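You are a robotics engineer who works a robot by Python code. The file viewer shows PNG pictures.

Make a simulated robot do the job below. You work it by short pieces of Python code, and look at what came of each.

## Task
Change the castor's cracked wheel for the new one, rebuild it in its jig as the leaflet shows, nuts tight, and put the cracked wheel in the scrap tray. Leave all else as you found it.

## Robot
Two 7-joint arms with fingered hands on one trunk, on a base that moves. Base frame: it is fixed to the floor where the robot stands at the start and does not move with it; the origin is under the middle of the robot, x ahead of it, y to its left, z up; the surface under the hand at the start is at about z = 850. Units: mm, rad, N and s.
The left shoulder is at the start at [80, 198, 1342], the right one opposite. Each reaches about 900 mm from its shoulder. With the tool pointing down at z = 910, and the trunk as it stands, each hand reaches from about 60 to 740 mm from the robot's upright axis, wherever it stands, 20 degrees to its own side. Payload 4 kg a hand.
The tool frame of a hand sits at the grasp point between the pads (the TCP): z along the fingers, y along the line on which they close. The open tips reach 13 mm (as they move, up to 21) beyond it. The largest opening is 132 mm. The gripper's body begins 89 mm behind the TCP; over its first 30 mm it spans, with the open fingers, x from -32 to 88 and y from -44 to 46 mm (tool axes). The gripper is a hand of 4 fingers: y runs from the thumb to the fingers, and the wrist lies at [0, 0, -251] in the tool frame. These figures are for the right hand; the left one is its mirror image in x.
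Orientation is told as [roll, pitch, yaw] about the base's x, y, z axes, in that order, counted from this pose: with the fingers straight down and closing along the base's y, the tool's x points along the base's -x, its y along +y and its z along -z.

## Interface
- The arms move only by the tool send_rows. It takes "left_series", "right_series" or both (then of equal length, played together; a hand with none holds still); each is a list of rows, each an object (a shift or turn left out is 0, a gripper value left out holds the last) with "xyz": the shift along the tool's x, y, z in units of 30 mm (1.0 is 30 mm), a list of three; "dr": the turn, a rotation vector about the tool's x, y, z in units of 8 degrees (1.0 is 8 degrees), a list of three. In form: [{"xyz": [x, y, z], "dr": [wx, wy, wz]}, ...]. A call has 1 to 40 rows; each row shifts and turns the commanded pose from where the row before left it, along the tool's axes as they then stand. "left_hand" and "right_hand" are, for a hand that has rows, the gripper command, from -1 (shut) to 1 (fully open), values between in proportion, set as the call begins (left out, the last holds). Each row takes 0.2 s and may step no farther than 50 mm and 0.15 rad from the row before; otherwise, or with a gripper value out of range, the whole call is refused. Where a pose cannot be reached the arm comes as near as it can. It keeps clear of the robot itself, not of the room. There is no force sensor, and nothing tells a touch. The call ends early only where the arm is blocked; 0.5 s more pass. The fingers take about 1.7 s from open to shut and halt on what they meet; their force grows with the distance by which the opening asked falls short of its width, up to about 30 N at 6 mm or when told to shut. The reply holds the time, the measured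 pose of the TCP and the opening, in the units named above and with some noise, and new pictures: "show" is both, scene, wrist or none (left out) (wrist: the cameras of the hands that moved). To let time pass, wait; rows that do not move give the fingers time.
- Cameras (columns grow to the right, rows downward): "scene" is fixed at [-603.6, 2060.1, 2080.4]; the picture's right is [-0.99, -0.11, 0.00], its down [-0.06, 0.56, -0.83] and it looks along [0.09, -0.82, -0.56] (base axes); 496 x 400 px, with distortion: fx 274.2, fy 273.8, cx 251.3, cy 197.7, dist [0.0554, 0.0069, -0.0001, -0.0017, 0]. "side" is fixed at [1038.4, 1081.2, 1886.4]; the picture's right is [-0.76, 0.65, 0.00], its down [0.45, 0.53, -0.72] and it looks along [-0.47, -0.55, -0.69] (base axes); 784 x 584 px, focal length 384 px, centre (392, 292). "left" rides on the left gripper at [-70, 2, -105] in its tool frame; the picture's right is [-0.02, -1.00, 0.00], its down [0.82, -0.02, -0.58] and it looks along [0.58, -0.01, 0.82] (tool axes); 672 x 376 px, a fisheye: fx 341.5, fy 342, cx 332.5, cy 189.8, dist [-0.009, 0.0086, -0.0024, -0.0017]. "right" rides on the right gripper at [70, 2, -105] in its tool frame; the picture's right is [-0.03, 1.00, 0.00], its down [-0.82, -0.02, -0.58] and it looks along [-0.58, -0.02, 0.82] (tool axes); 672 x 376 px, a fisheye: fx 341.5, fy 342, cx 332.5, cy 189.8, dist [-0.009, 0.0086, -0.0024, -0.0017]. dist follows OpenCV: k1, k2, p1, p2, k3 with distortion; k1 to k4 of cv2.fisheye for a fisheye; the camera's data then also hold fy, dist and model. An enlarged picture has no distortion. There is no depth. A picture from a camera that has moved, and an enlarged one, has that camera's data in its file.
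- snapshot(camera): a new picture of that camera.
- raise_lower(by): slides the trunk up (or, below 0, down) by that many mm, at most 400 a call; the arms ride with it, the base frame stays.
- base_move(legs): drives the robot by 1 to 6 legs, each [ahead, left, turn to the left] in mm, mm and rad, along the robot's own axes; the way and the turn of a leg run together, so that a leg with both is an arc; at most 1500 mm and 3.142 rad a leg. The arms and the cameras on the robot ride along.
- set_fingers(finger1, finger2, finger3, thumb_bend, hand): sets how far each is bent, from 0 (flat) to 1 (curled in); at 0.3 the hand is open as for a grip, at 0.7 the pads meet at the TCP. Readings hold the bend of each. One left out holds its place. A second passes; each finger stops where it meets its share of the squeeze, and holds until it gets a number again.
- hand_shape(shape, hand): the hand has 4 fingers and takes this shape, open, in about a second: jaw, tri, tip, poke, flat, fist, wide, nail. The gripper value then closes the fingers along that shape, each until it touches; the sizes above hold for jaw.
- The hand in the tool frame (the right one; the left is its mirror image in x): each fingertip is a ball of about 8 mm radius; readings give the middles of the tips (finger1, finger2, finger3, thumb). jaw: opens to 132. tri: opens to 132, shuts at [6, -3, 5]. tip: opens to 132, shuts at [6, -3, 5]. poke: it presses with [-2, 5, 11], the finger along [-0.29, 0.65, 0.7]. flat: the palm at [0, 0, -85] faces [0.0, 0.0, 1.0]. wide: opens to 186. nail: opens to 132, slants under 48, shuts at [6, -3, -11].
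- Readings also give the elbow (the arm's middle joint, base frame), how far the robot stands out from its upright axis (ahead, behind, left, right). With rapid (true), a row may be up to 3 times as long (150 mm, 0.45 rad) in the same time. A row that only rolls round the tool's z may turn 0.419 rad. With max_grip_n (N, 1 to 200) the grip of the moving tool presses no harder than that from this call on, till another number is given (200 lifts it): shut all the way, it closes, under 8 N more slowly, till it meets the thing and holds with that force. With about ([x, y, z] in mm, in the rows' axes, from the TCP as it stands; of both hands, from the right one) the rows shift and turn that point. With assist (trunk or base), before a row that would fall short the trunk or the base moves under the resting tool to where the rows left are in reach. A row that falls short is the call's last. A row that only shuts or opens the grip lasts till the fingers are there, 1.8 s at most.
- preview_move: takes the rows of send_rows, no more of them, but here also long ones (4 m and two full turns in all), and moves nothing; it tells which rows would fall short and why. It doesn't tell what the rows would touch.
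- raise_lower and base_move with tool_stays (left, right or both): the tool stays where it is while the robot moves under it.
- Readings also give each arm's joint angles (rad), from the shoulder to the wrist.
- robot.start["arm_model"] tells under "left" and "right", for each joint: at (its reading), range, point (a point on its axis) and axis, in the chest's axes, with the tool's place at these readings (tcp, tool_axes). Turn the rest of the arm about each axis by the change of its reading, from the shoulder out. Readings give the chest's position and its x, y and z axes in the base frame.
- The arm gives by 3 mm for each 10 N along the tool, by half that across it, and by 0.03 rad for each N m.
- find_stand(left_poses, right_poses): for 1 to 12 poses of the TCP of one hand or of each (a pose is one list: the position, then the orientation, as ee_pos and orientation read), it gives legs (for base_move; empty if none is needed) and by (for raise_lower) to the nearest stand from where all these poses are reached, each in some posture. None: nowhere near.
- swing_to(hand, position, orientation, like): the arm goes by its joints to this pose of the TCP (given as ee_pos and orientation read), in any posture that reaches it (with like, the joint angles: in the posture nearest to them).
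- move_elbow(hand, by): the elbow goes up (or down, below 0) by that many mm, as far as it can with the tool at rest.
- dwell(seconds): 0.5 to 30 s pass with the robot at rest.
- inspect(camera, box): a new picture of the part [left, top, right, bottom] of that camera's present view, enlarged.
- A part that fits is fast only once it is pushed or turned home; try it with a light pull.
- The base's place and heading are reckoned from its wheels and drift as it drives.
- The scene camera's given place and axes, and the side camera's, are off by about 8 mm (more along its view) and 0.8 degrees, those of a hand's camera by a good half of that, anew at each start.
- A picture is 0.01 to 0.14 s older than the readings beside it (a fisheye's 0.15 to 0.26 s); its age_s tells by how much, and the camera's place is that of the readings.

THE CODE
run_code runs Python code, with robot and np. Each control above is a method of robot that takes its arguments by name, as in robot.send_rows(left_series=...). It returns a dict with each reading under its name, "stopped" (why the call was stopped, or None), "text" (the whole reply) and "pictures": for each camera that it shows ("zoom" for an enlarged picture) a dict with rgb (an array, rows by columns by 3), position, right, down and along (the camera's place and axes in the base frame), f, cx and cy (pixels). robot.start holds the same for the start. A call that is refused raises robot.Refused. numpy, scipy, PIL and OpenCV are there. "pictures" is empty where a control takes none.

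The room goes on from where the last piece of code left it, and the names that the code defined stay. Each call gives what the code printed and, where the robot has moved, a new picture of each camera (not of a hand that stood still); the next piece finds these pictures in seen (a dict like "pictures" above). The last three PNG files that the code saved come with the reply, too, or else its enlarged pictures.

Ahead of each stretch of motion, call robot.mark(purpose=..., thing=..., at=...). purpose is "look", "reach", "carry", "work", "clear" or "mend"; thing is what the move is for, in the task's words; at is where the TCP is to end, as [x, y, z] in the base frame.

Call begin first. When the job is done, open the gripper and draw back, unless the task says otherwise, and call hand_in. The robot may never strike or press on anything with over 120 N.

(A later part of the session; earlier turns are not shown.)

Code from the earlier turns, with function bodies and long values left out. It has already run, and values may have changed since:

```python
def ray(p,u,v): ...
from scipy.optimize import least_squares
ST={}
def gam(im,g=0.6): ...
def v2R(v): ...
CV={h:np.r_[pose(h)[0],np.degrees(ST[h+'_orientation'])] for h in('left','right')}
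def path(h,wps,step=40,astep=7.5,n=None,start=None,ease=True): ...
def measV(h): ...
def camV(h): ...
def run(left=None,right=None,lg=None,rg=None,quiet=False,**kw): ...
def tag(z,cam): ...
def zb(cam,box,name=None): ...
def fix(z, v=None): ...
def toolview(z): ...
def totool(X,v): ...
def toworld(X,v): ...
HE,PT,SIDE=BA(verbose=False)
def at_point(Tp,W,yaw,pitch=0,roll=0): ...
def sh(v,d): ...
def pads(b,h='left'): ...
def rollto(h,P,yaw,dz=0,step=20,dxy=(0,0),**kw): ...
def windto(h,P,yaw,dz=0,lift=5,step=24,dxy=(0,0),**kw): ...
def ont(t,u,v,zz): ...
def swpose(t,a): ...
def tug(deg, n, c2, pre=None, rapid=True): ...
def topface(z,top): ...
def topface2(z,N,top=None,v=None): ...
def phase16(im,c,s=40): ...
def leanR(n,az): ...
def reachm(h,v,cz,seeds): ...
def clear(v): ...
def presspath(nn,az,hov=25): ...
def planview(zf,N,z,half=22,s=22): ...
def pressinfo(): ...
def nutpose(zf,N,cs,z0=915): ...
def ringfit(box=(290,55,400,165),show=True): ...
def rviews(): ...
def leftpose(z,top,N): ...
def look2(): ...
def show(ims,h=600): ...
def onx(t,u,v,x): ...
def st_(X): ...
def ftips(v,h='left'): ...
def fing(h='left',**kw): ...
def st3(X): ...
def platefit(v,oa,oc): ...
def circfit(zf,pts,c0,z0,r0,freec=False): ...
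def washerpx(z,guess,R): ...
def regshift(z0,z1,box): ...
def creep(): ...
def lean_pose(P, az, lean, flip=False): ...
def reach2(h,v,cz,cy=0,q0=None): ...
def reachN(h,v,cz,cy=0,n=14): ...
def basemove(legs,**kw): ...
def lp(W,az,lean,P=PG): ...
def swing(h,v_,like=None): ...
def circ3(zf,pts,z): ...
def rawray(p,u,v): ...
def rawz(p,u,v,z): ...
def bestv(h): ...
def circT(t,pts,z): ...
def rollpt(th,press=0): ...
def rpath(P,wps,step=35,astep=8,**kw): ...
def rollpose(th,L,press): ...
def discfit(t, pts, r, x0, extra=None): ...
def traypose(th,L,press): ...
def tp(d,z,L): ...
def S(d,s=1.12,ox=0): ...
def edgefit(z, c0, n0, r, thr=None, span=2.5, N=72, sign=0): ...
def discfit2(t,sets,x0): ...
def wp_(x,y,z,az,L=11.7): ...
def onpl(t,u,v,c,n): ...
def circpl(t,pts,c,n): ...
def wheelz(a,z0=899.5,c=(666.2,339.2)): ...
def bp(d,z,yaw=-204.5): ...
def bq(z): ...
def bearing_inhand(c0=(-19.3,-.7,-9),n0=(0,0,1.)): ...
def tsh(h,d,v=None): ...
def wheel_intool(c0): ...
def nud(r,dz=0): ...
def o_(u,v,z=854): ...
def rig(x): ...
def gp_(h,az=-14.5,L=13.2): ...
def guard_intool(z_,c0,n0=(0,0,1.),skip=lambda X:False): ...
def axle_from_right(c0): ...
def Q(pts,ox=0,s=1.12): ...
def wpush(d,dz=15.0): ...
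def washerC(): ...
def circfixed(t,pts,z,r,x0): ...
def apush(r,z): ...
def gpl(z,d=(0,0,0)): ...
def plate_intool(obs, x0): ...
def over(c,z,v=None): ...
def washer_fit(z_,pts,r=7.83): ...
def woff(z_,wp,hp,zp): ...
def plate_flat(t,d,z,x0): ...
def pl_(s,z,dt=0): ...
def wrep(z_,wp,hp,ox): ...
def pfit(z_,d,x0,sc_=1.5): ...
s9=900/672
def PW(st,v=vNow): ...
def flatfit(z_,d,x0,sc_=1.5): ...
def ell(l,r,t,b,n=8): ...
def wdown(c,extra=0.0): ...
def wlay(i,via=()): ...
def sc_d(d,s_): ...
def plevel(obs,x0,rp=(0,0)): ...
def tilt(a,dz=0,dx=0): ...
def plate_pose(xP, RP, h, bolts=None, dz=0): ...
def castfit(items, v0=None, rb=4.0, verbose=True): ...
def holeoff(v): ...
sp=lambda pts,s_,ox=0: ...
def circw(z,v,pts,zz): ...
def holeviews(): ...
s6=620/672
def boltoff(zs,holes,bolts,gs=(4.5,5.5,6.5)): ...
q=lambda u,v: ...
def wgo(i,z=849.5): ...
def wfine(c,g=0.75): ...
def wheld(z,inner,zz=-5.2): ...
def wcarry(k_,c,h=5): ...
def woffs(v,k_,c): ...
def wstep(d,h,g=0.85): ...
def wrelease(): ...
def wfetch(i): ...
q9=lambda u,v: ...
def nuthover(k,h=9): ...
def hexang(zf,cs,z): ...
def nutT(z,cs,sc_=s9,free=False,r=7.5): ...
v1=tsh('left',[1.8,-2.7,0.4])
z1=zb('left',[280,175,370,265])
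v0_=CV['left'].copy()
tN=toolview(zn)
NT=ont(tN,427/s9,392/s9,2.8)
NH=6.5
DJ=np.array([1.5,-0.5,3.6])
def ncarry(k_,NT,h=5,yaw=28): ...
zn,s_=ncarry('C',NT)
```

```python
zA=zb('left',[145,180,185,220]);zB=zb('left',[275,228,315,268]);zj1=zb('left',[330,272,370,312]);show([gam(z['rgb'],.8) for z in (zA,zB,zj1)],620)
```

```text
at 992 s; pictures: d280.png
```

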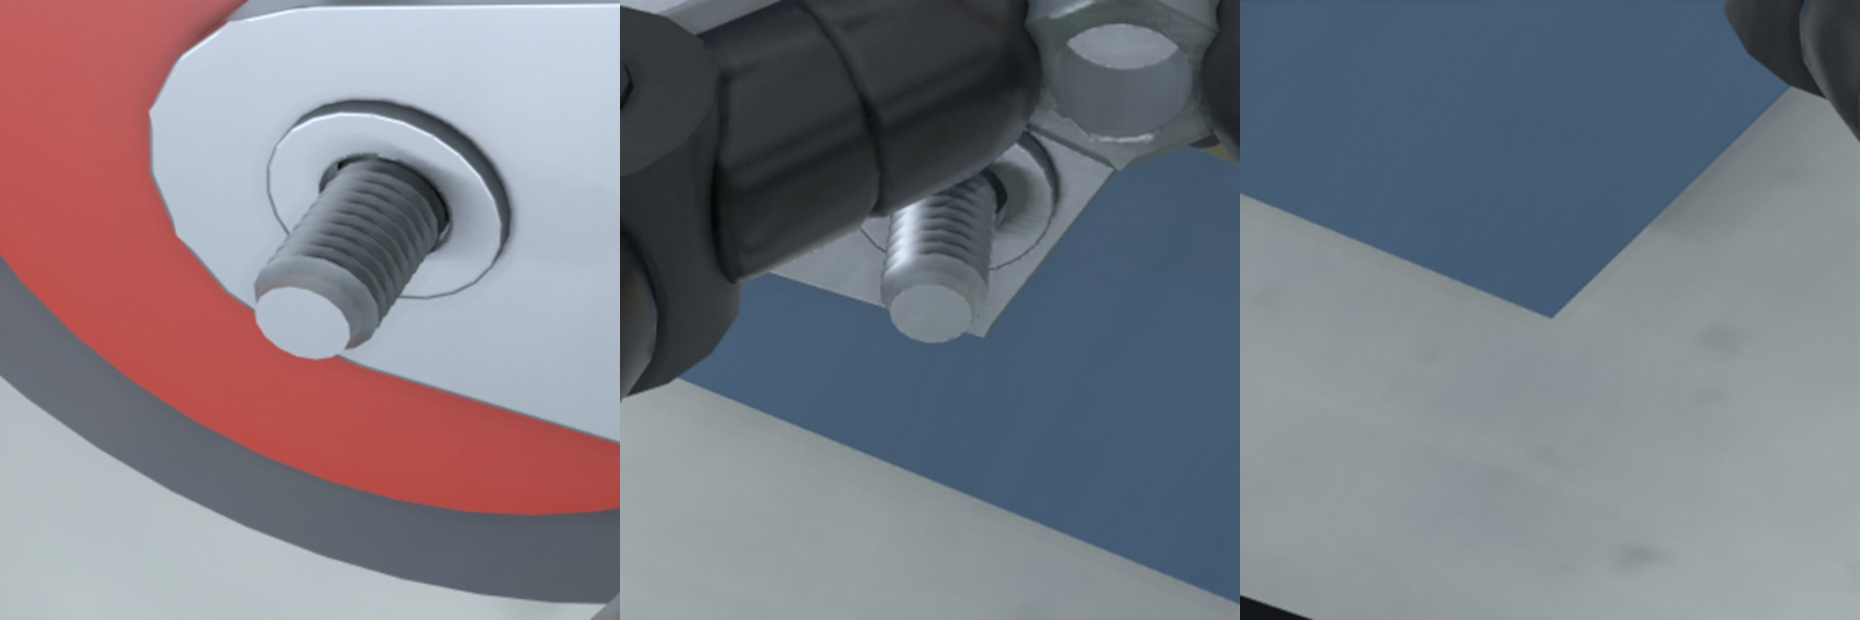

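```python
q6=lambda u,v:(u/s6,v/s6)
def castfit(items,v0=None,rb=3.95,verbose=True):
    v0=np.r_[CV['left'][:3]+[1,0,3],(measV('left')[3:]+camV('left')[3:])/2] if v0 is None else v0
    def f(v):
        R=v2R(v);E=[]
        for z,kind,k_,pts in items:
            t=toolview(z);c=v[:3]+R@t['position']
            if kind=='pt':
                E+=list(np.cross(PT[k_]-c,R@ray(t,*pts))/(0.25 if k_ in('B','C') else 0.5))
            elif kind=='side':
                ds=[]
                for uv in pts:
                    d=R@ray(t,*uv);n=np.array([-d[1],d[0]])/np.hypot(d[0],d[1]);ds.append((PT[k_][:2]-c[:2])@n)
                E.append(np.mean(ds)/0.15)
            else:
                X,r,sg=(PT[k_]-[0,0,0.5],v[6],0.1) if kind=='rim' else k_
                for uv in pts:
                    d=R@ray(t,*uv);p=c+d*(X[2]-c[2])/d[2];E.append((np.linalg.norm(p[:2]-X[:2])-r)/sg)
        return np.r_[E,(v[:3]-v0[:3])/3,(v[3:6]-v0[3:6])/[0.15,0.15,0.5],(v[6]-rb)/0.1]
    s=least_squares(f,np.r_[v0,rb]);v=s.x[:6]
    if verbose: print('pose',v.round(2),'d',(v-CV['left']).round(2),'res',s.fun[:-7].round(1))
    return v
def noff(v,k_):
    d=toworld(NT+[0,0,NH],v)-PT[k_];print('nut bottom - bolt top',d.round(2),'in tool',(v2R(v).T@d).round(2));return d
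NT=ont(toolview(zn),427/s9,541/s9,2.8);print(NT)
vv=castfit([(zA,'pt','A',q6(302,322)),(zB,'pt','B',q6(311,312)),(zj1,'pt','j1',q6(312,319)),(zn,'side','C',[q9(424,300),q9(589,300)])]);d_=noff(vv,'C')
```

```text
[19.014 -0.415  2.8  ]
pose [723.17 282.23 933.08  -0.05  -0.06  28.39] d [ 1.22  3.23  2.   -0.05 -0.06  0.39] res [ 0.2  0.8 -0.  -0.3 -0.8  0.6  0.1  0.5 -0.5  0.2]
nut bottom - bolt top [-0.06  3.69  3.38] in tool [-1.7   3.27 -3.38]
at 992 s; pictures: none, as the robot has not moved
```

```python
def nstep(d,h,g=0.9):
    v0=CV['left'].copy();v=sh(v0,[-g*d[0],-g*d[1],h-d[2]]);m=(v0+v)/2;m[:2]=v[:2]
    run(left=[m,v,v,v])
def nviews(vest,names=('A','B','j1')):
    zf=fix(tag(robot.snapshot(camera='left')['pictures']['left'],'left'),vest) if False else None
    out=[]
    for k_ in names:
        X=totool(PT[k_],vest);u,v_=pixT(X);u=float(np.clip(u,20,652));v_=float(np.clip(v_,20,356));out.append(zb('left',[u-20,v_-20,u+20,v_+20]))
    zn=zb('left',[280,160,370,250]);show([gam(z['rgb'],.8) for z in out],620);show([gam(zn['rgb'],.75)],900);return out,zn
def pixT(X):
    qv=HE['left'][1]@(np.asarray(X,float)-HE['left'][0]);r=np.hypot(qv[0],qv[1]);th=np.arctan2(r,qv[2]);td=th*(1-0.009*th**2+0.0086*th**4-0.0024*th**6-0.0017*th**8)
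    return 332.5+341.5*td*qv[0]/r,189.8+342*td*qv[1]/r
dv=vv-CV['left']
nstep(d_,1.2)
(zA,zB,zj1),zn=nviews(CV['left']+dv)
```

```text
992.8 l cmd [722.  275.7 928.9   0.    0.   28. ] err [ 1.29  0.02  2.41 -0.11  0.    0.25] camerr [ 2.71  0.29  1.92 -0.09 -0.07  0.3 ] w 195.1 q [0.202, -0.253, 1.653, 0.538, 0.995, -2.512, 2.859] chestz 1265.6
at 993 s; pictures: scene, left, side, d281.png, d282.png
```

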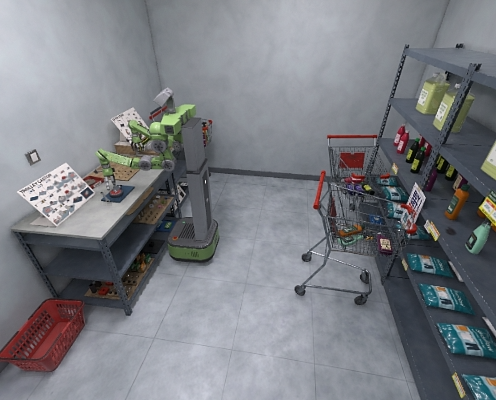

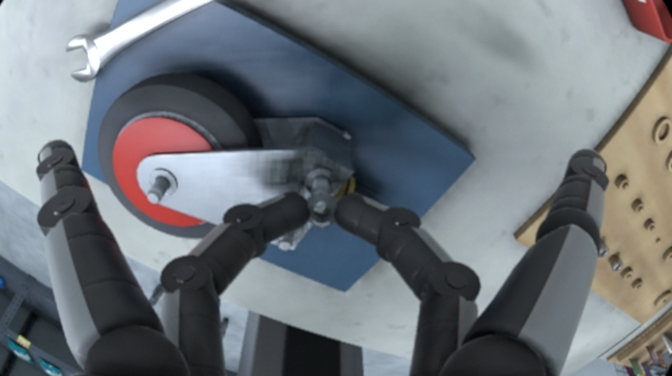

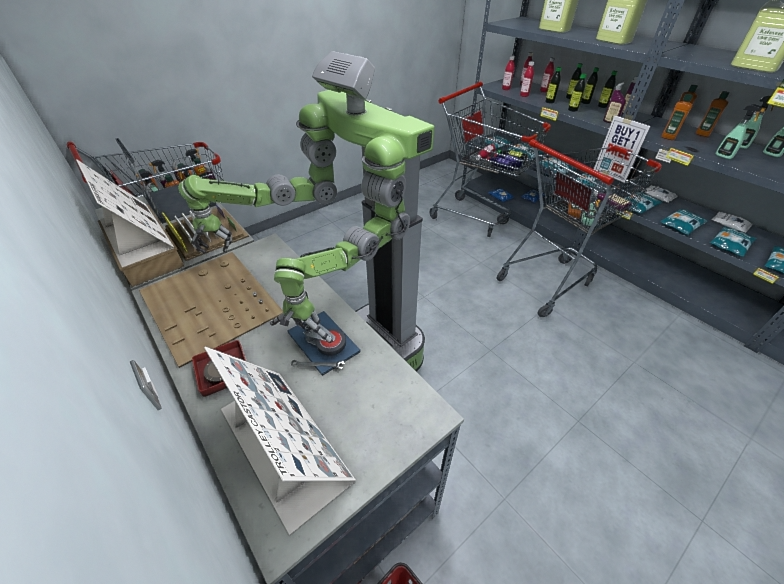

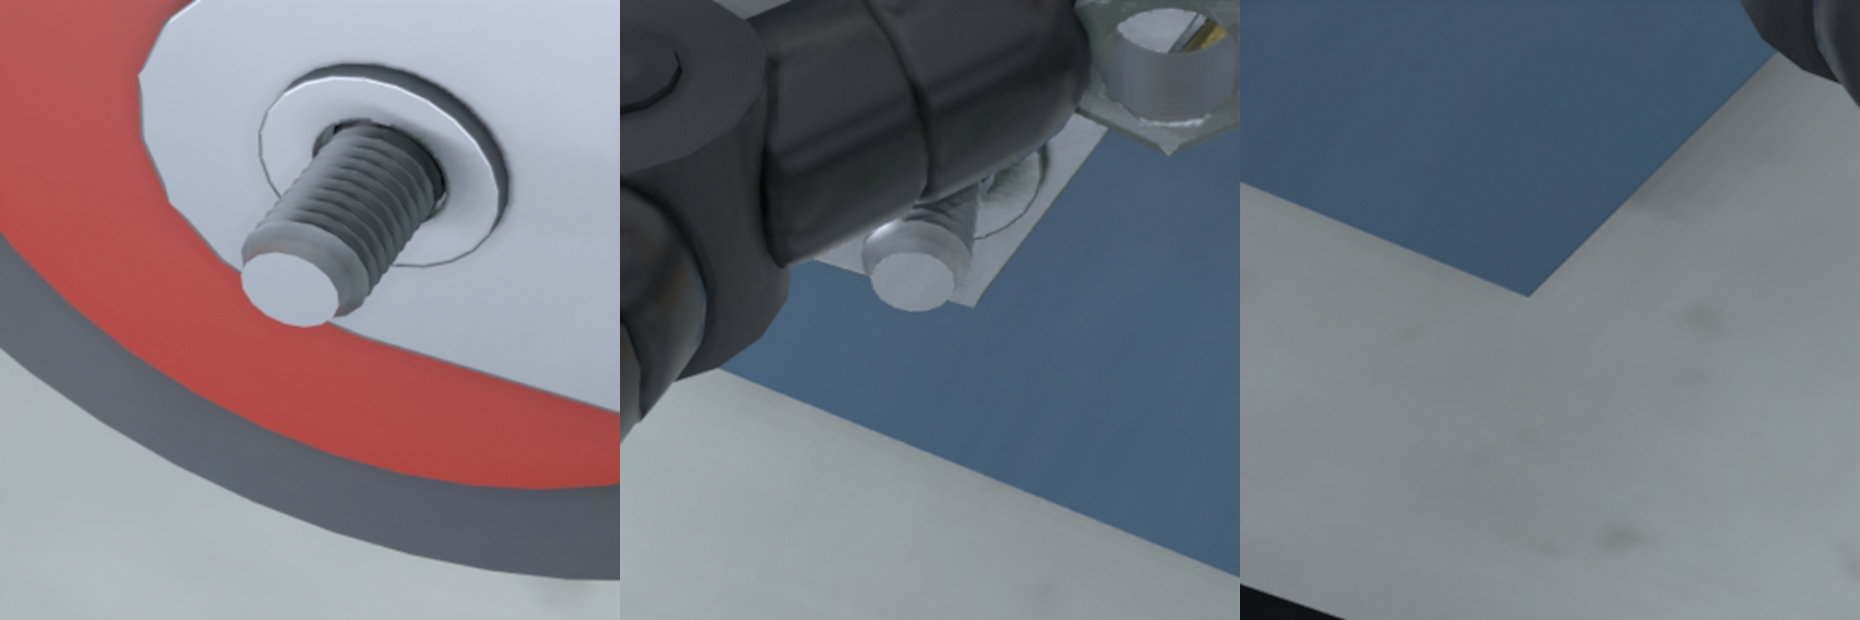

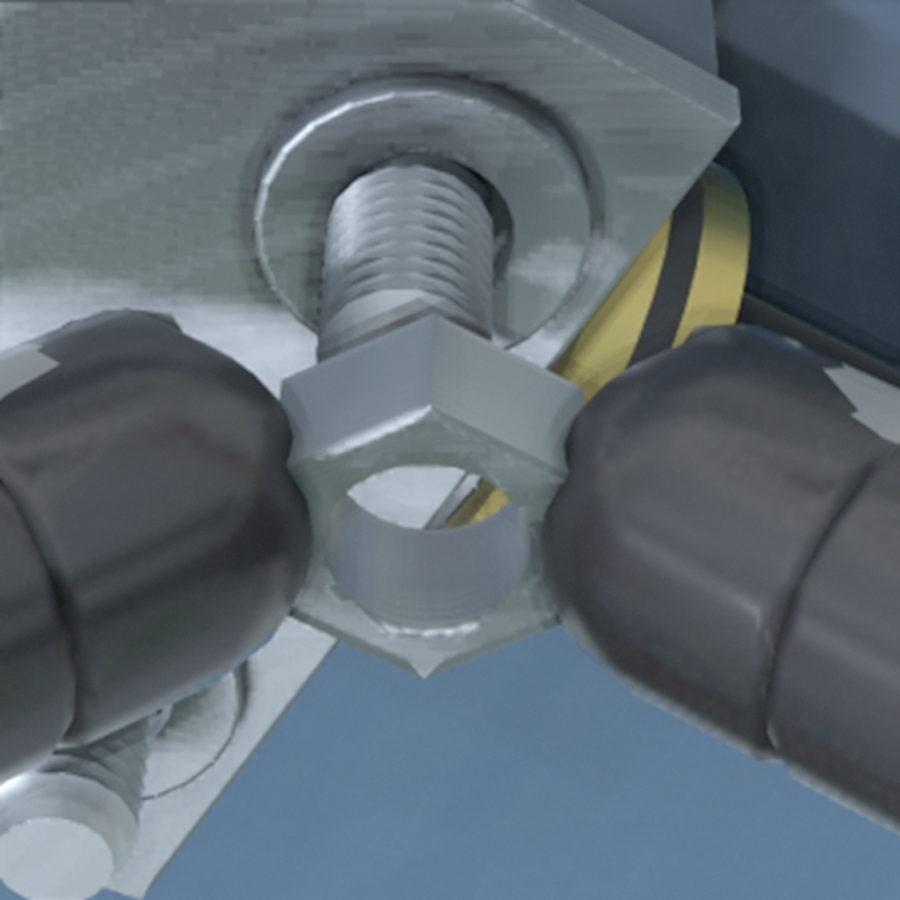

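```python
vv=castfit([(zA,'pt','A',q6(290,289)),(zB,'pt','B',q6(293,282)),(zj1,'pt','j1',q6(289,297)),(zn,'side','C',[q9(322,290),q9(492,290)])]);d_=noff(vv,'C')
```

```text
pose [723.06 276.93 931.88  -0.14  -0.06  28.36] d [ 1.05  1.25  2.99 -0.14 -0.06  0.36] res [ 0.2  0.4 -0.1 -0.5 -0.6  0.7  0.1  0.4 -0.4  0.3]
nut bottom - bolt top [-0.18 -1.62  2.19] in tool [ 0.92 -1.35 -2.19]
at 993 s; pictures: none, as the robot has not moved
```

```python
dv=vv-CV['left']
nstep(d_,0.8,0.75)
(zA,zB,zj1),zn=nviews(CV['left']+dv)
```

```text
993.7 l cmd [722.1 276.9 927.5   0.    0.   28. ] err [ 1.86 -1.99  3.69 -0.06  0.    0.25] camerr [ 3.71 -2.42  3.56 -0.18 -0.12  0.29] w 195.1 q [0.204, -0.253, 1.649, 0.539, 0.993, -2.51, 2.855] chestz 1265.6
at 994 s; pictures: scene, side, d283.png, d284.png
```

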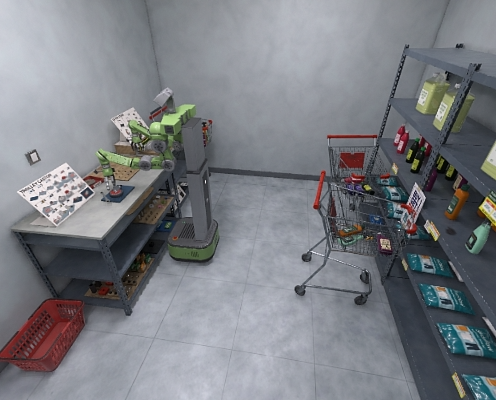

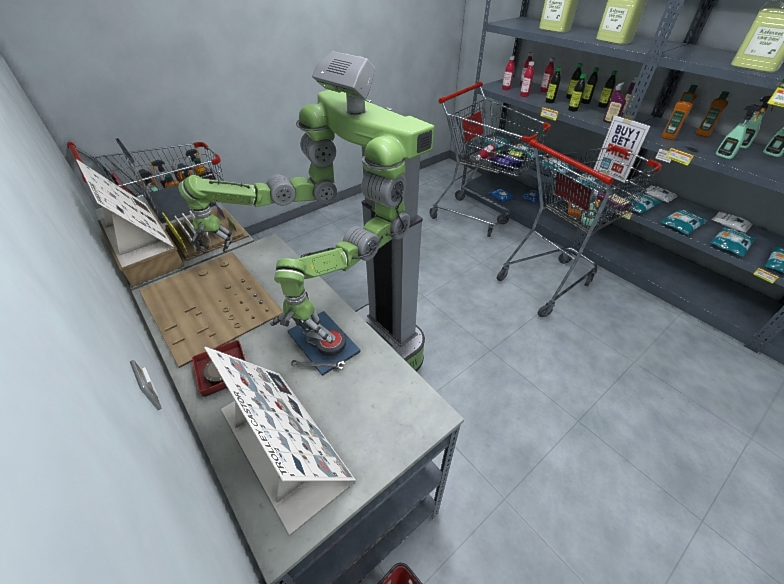

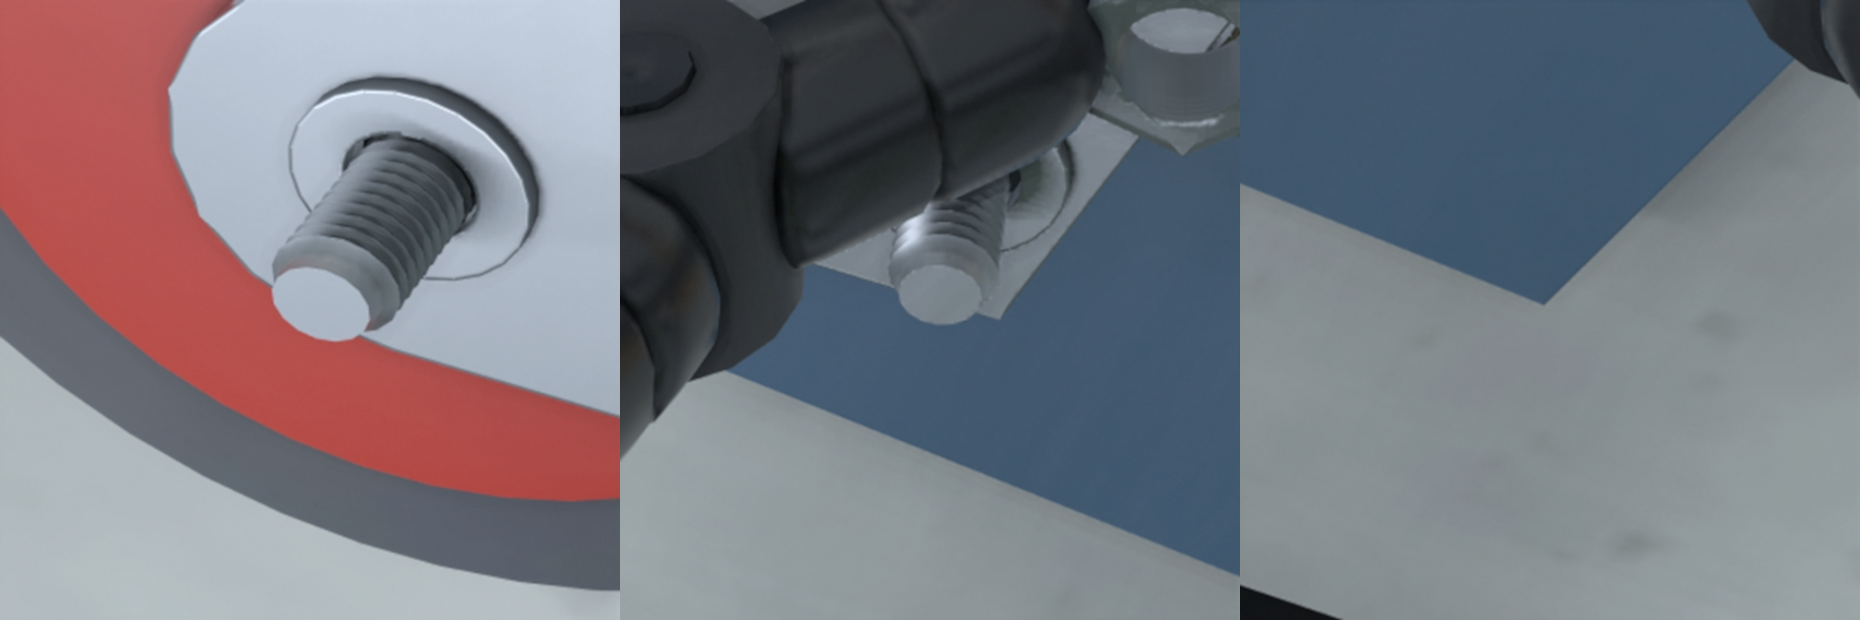

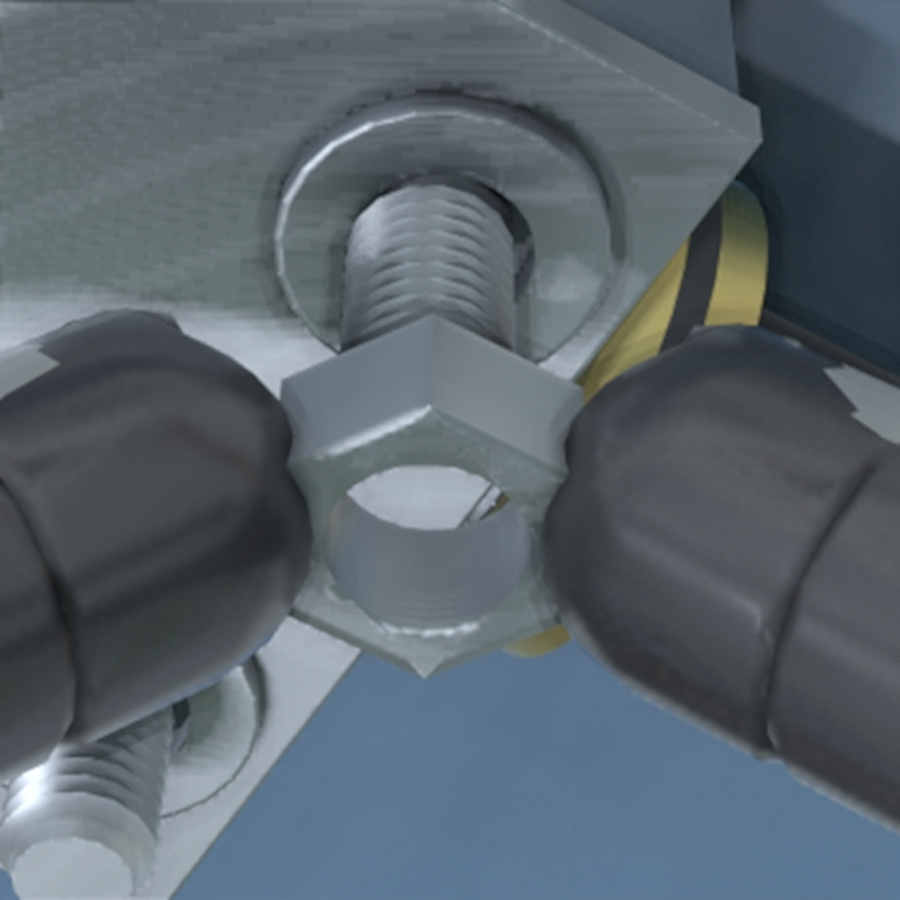

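```python
vv=castfit([(zA,'pt','A',q6(321,304)),(zB,'pt','B',q6(320,295)),(zj1,'pt','j1',q6(304,305)),(zn,'side','C',[q9(343,300),q9(515,300)])]);d_=noff(vv,'C')
```

```text
pose [723.03 278.08 931.13  -0.17  -0.07  28.38] d [ 0.88  1.19  3.63 -0.17 -0.07  0.38] res [ 0.2  0.6 -0.1 -0.4 -0.6  0.6  0.2  0.4 -0.4  0.2]
nut bottom - bolt top [-0.2  -0.47  1.44] in tool [ 0.4  -0.32 -1.43]
at 994 s; pictures: none, as the robot has not moved
```

```python
robot.mark(purpose='carry',thing='nut onto bolt C',at=list(sh(CV['left'],[0,0,-7.5])[:3].round(1)))
dv=vv-CV['left'];v0_=sh(CV['left'],[0.15,0.3,0])
run(left=[sh(v0_,[0,0,-d]) for d in (1.2,2.5,4,5,5,5)])
print(ST['left_fingertips'])
(zA,zB,zj1),zn=nviews(CV['left']+dv)
```

```text
995.0 l cmd [722.3 277.2 922.5   0.    0.   28. ] err [-0.09 -1.39  3.49  0.    0.    0.3 ] camerr [ 1.34 -0.97  2.79 -0.06 -0.17  0.28] w 195.1 q [0.202, -0.26, 1.639, 0.552, 0.981, -2.494, 2.845] chestz 1265.6
[[-18.2, 105.7, -15.6], [18.1, 12.0, 3.3], [18.1, -12.7, 2.7], [-18.1, -103.7, -13.7]]
at 995 s; pictures: scene, left, side, d285.png, d286.png
```

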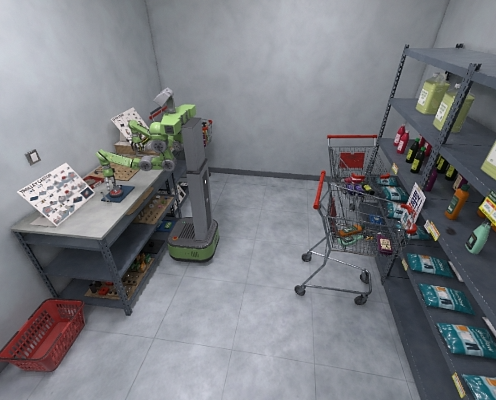

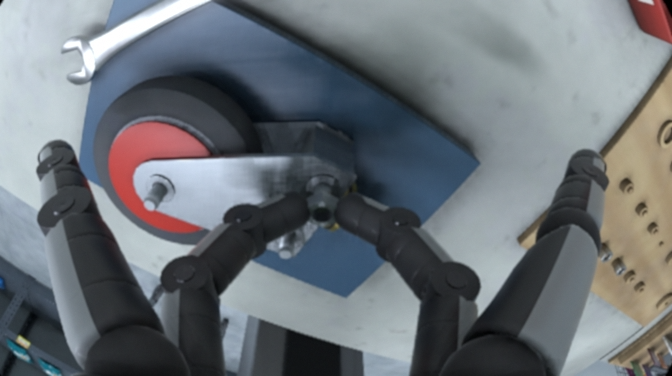

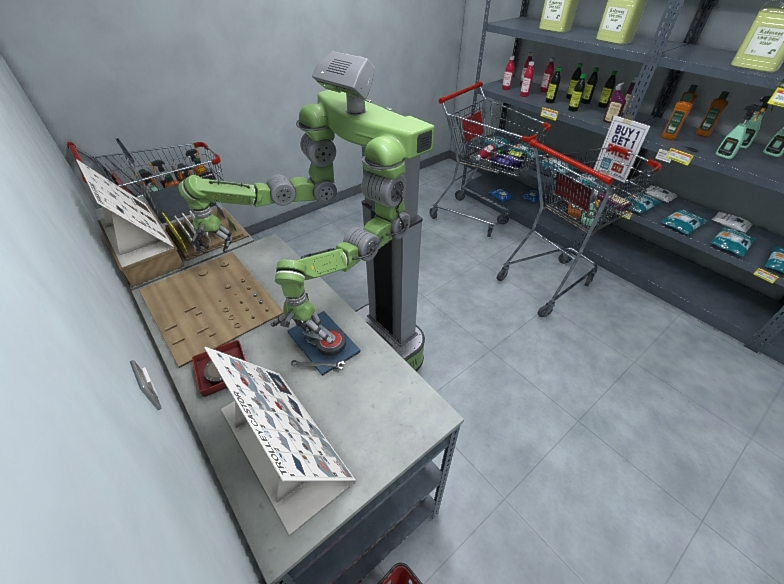

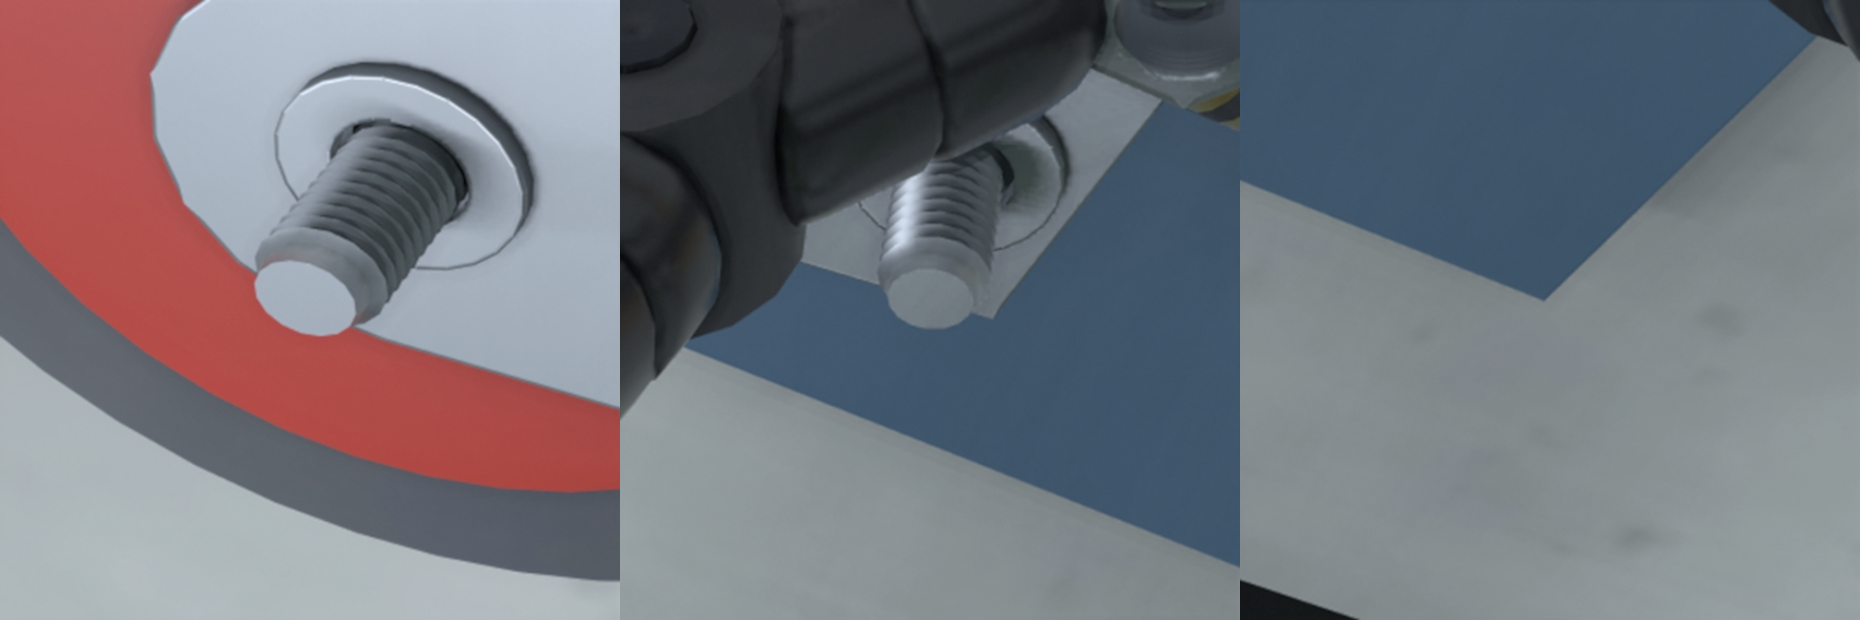

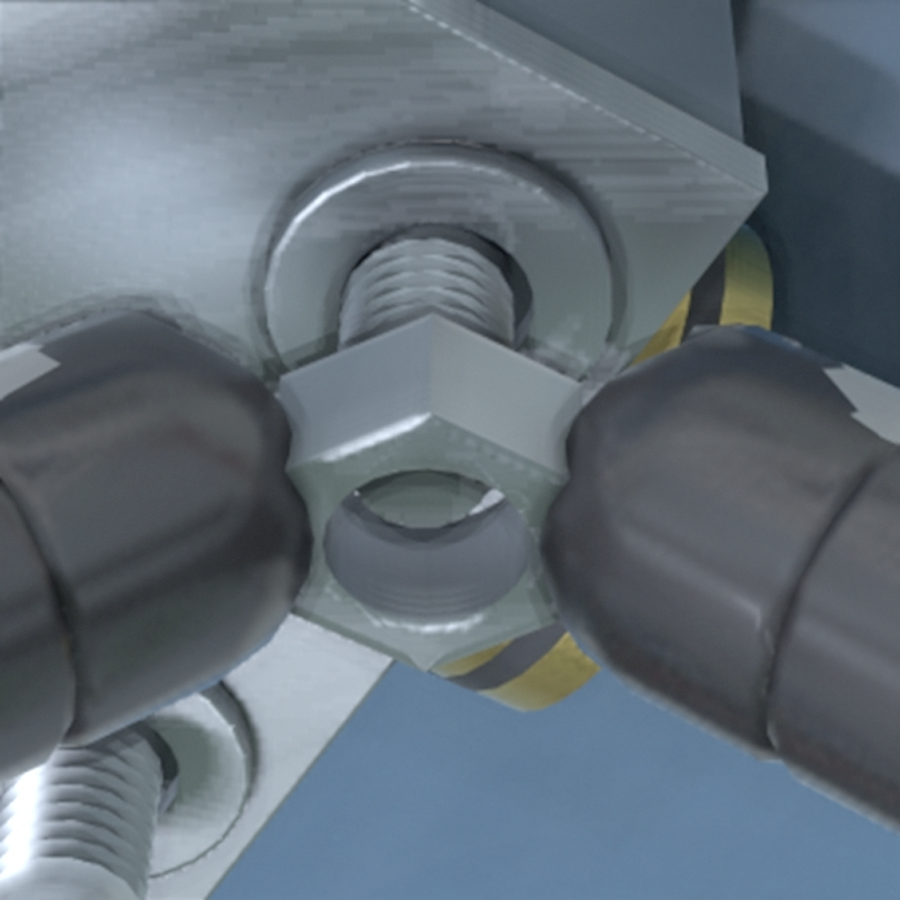

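```python
vv=castfit([(zA,'pt','A',q6(305,298)),(zB,'pt','B',q6(310,298)),(zj1,'pt','j1',q6(305,301)),(zn,'side','C',[q9(340,320),q9(516,320)])]);d_=noff(vv,'C')
nutT(zn,[(430,415),(427,672),(294,611),(286,469),(566,478)],free=True)
```

```text
pose [722.31 277.67 925.89  -0.08  -0.08  28.43] d [ 0.02  0.47  3.38 -0.08 -0.08  0.43] res [ 0.2  0.8 -0.  -0.2 -0.6  0.4  0.2  0.3 -0.4  0. ]
nut bottom - bolt top [-0.91 -0.89 -3.82] in tool [ 1.23 -0.34  3.81]
nut top in tool [29.44 -0.21 15.15] ang -0.7 tilt [0.3 5.4] res 0.3
at 995 s; pictures: none, as the robot has not moved
```

```python
dv=vv-CV['left'];v0_=sh(CV['left'],[0.65,0.6,0])
run(left=[sh(v0_,[0,0,-d]) for d in (0.5,1.6,2.4,2.4,2.4)])
print(ST['left_fingertips'])
(zA,zB,zj1),zn=nviews(CV['left']+dv)
```

```text
996.1 l cmd [722.9 277.8 920.1   0.    0.   28. ] err [ 1.86 -1.39  5.09  0.    0.    0.3 ] camerr [ 2.33  0.09  2.12  0.01 -0.06  0.25] w 195.1 q [0.206, -0.255, 1.627, 0.553, 0.974, -2.485, 2.836] chestz 1265.6
[[-18.2, 105.7, -15.6], [18.1, 12.0, 3.3], [18.1, -12.7, 2.7], [-18.1, -103.7, -13.7]]
at 996 s; pictures: scene, side, d287.png, d288.png
```

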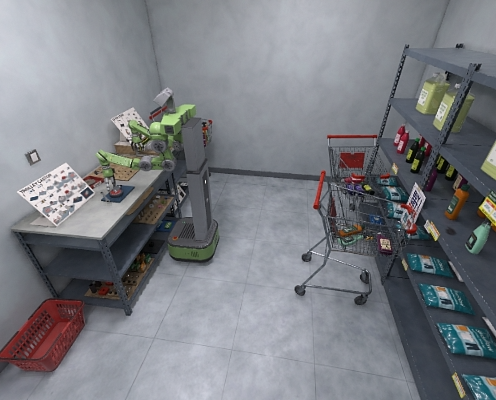

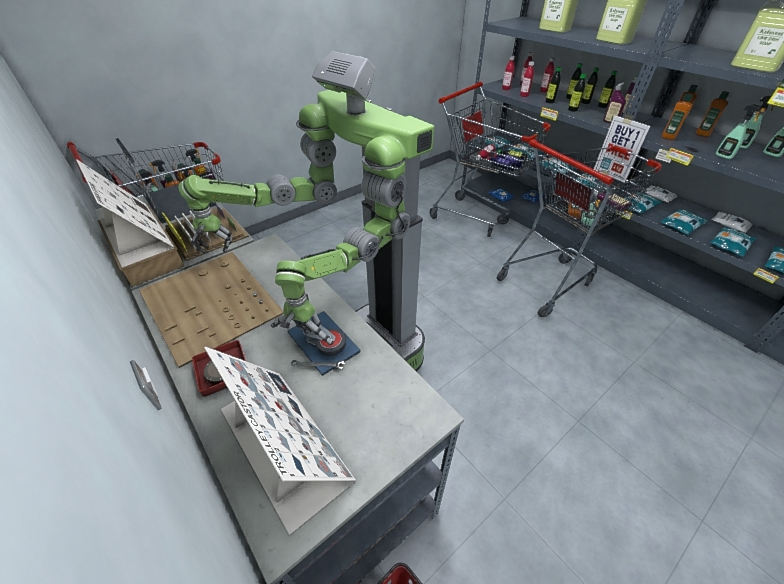

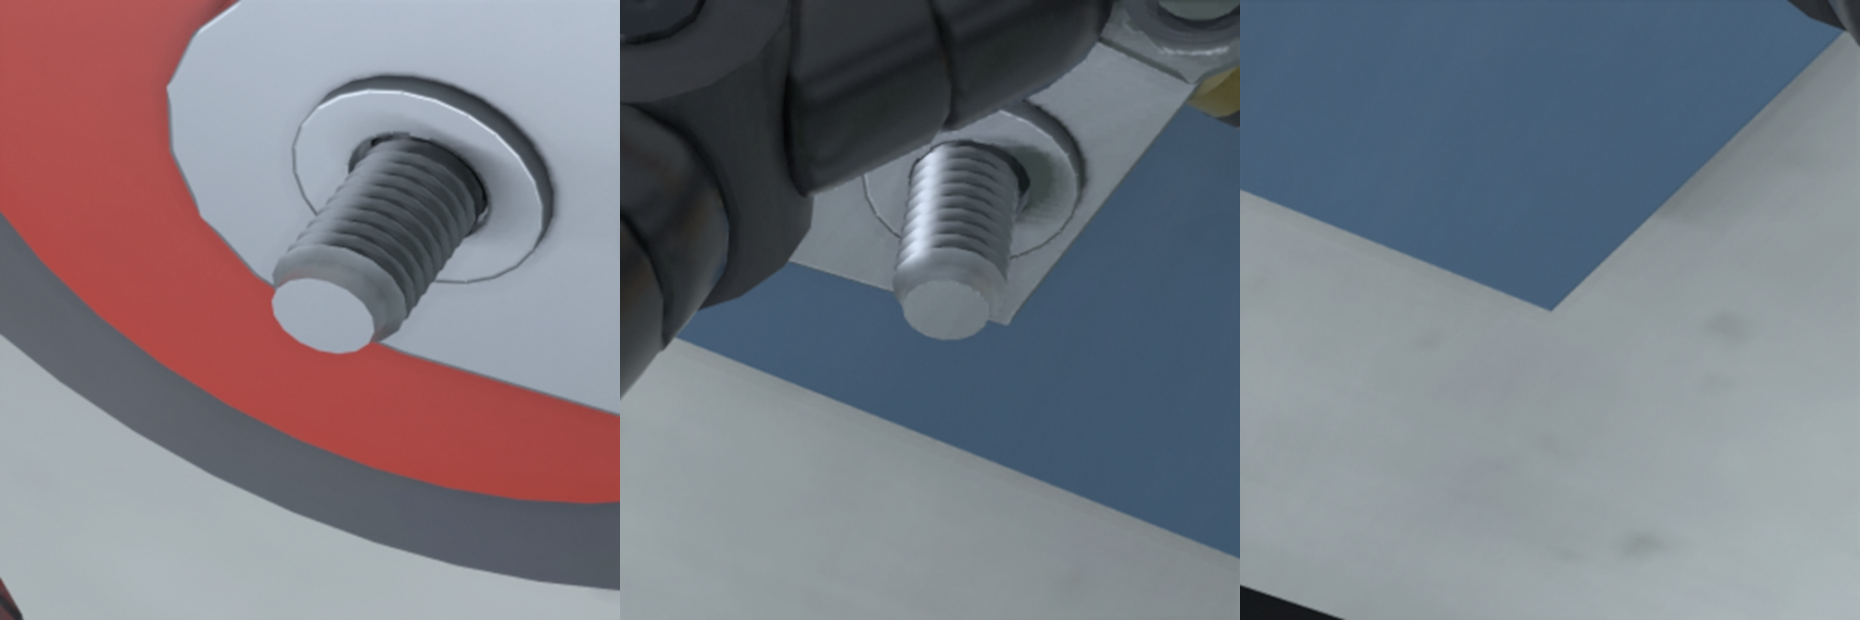

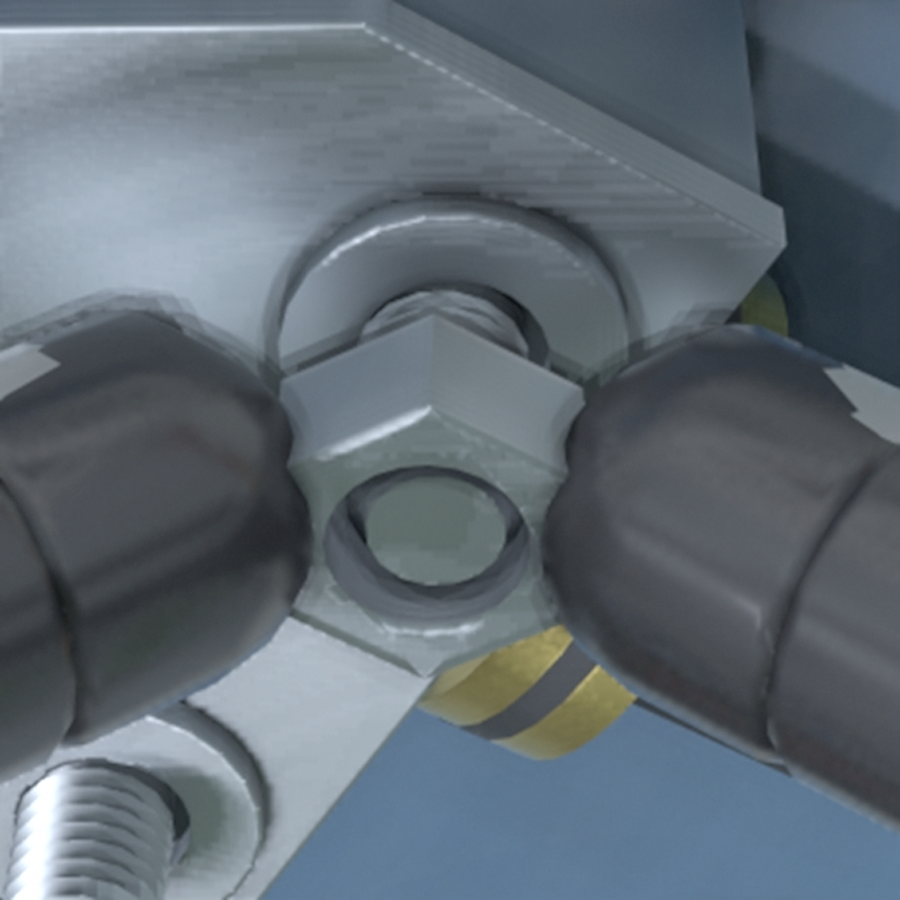

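```python
robot.mark(purpose='work',thing='nut on bolt C, screw on',at=list(sh(CV['left'],[-25,5,-2])[:3].round(1)))
PN=np.array([19.0,-0.5,4.7])
rollto('left',PN,-90,dz=-1.1,step=18)
z1=zb('left',[280,160,370,250])
rollto('left',PN,-310,dz=-0.9,step=20)
run(left=[CV['left']],quiet=True)
zn=zb('left',[280,160,370,250]);show([gam(z1['rgb'],.75),gam(zn['rgb'],.75)],900)
```

```text
998.2 yaw -90 err [ 3.1 -0.   3.4 -0.2  0.   0. ] tips [[18.1, 12.0, 3.3], [18.1, -12.7, 2.7]] q7 1.044
1001.0 yaw -310 err [ 1.4 -2.   4.1  0.  -0.1  0.4] tips [[18.1, 12.0, 3.3], [18.1, -12.7, 2.7]] q7 -2.73
at 1001 s; pictures: scene, left, side, d289.png
```

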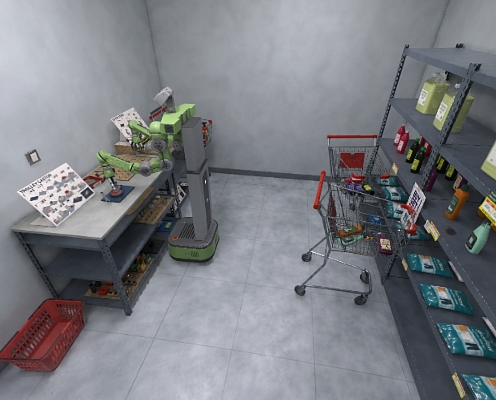

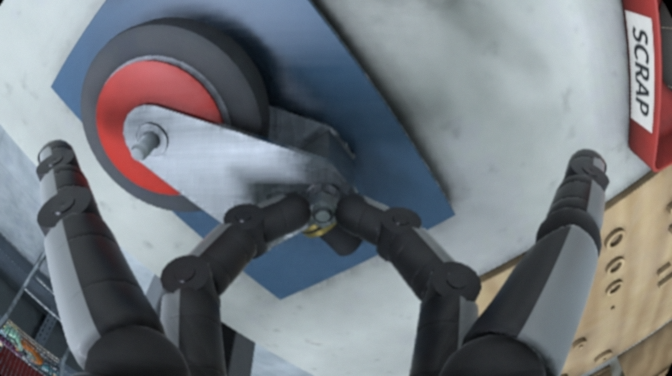

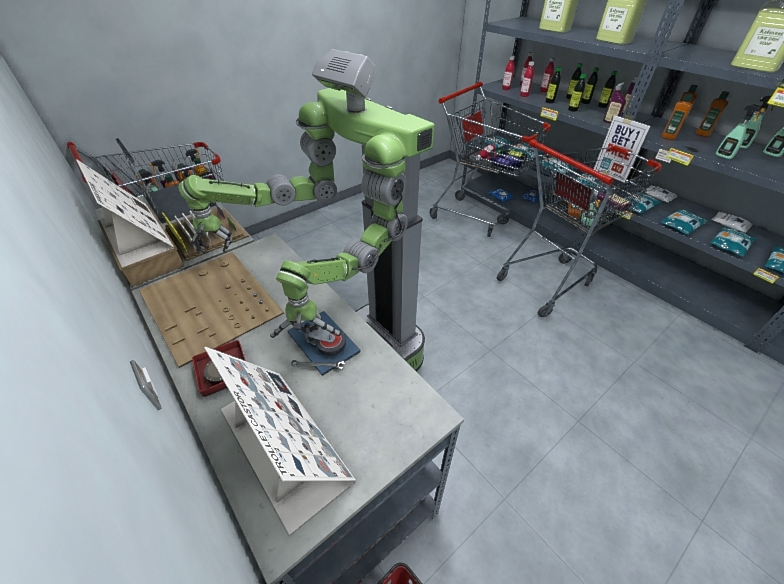

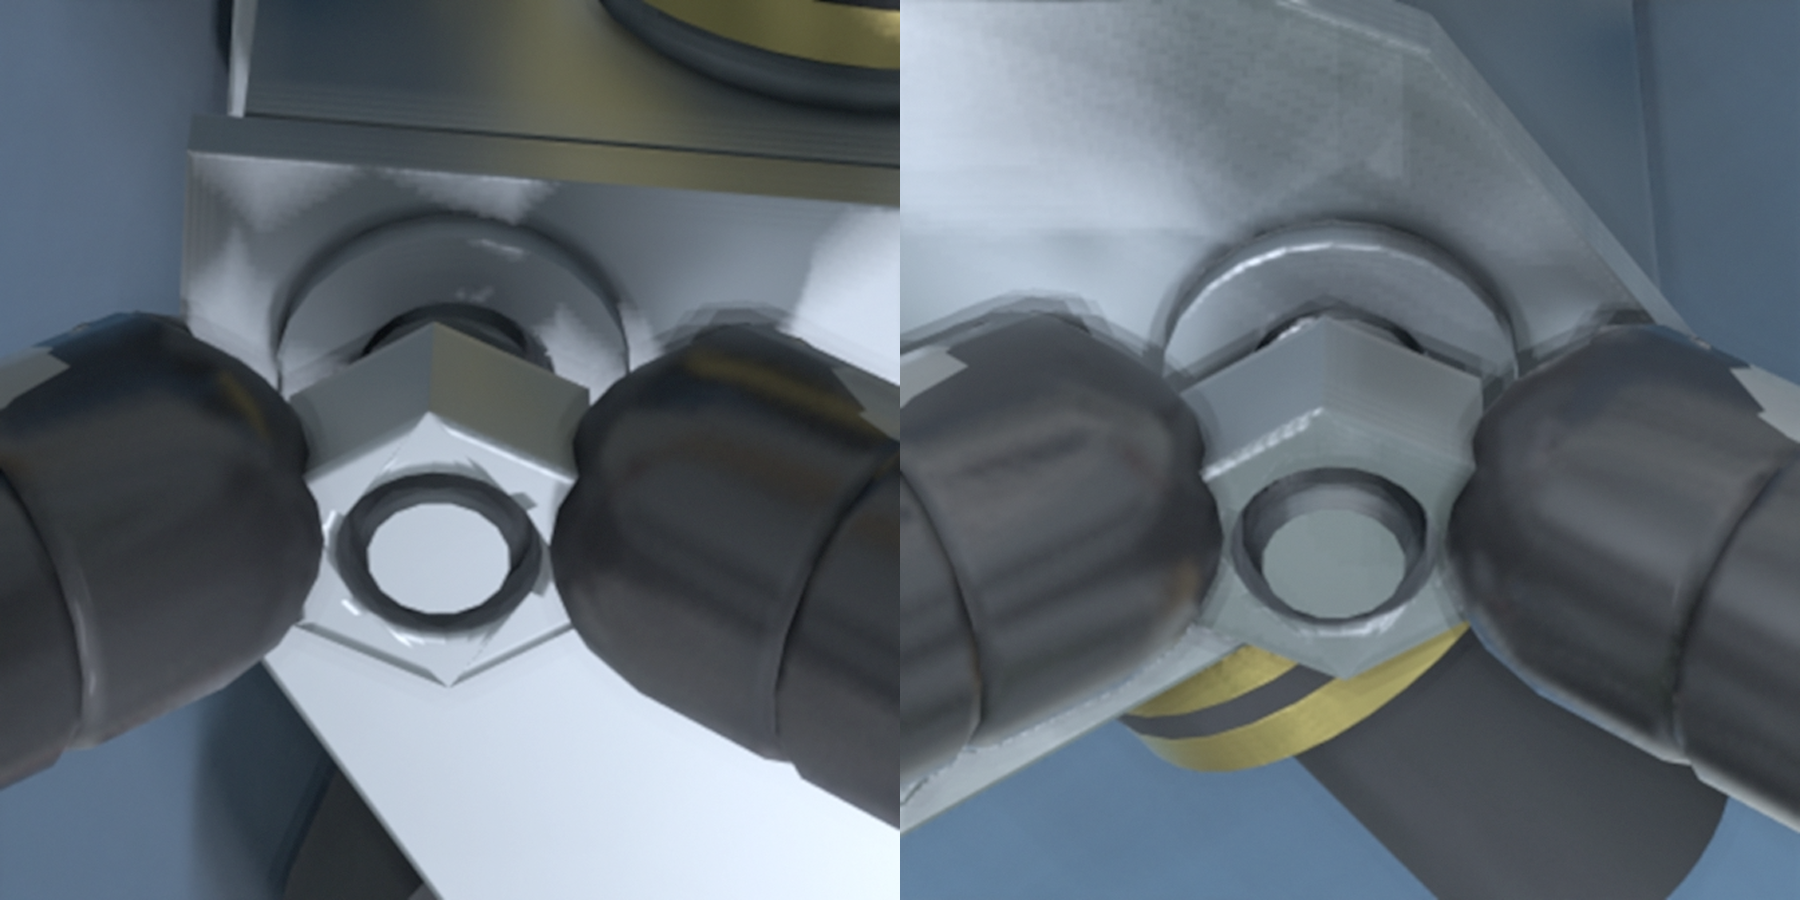

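```python
def cwstroke(dzw,dzr,f=14,y0=30,y1=-310,lift=4,dxy=(0,0)):
    pads(0.64)
    windto('left',PN,y0,dz=dzw,max_grip_n=f,lift=lift,dxy=dxy)
    za=zb('left',[280,160,370,250])
    pads(0.75)
    rollto('left',PN,y1,dz=dzr,step=22)
    return za,zb('left',[280,160,370,250])
za,z1=cwstroke(-0.3,-1.1)
show([gam(za['rgb'],.75),gam(z1['rgb'],.75)],900);print(CV['left'])
```

```text
1002.6 pads [[18.3, 18.3, 4.5], [18.1, -17.5, 5.3]]
1006.5 yaw 30 err [ 0.3 -1.5  1.7  0.1  0.   0.5] tips [[18.3, 18.3, 4.5], [18.1, -17.5, 5.3]] q7 2.81
  1007.4 pads [[18.2, 14.4, 4.4], [17.5, -12.8, 4.1]]
1011.2 yaw -310 err [ 2.  -1.3  4.2  0.  -0.1  0.1] tips [[17.5, 12.1, 2.9], [17.9, -13.0, 4.3]] q7 -2.737
[ 718.231  283.309  916.705    0.       0.    -310.   ]
at 1011 s; pictures: scene, side, d290.png
```

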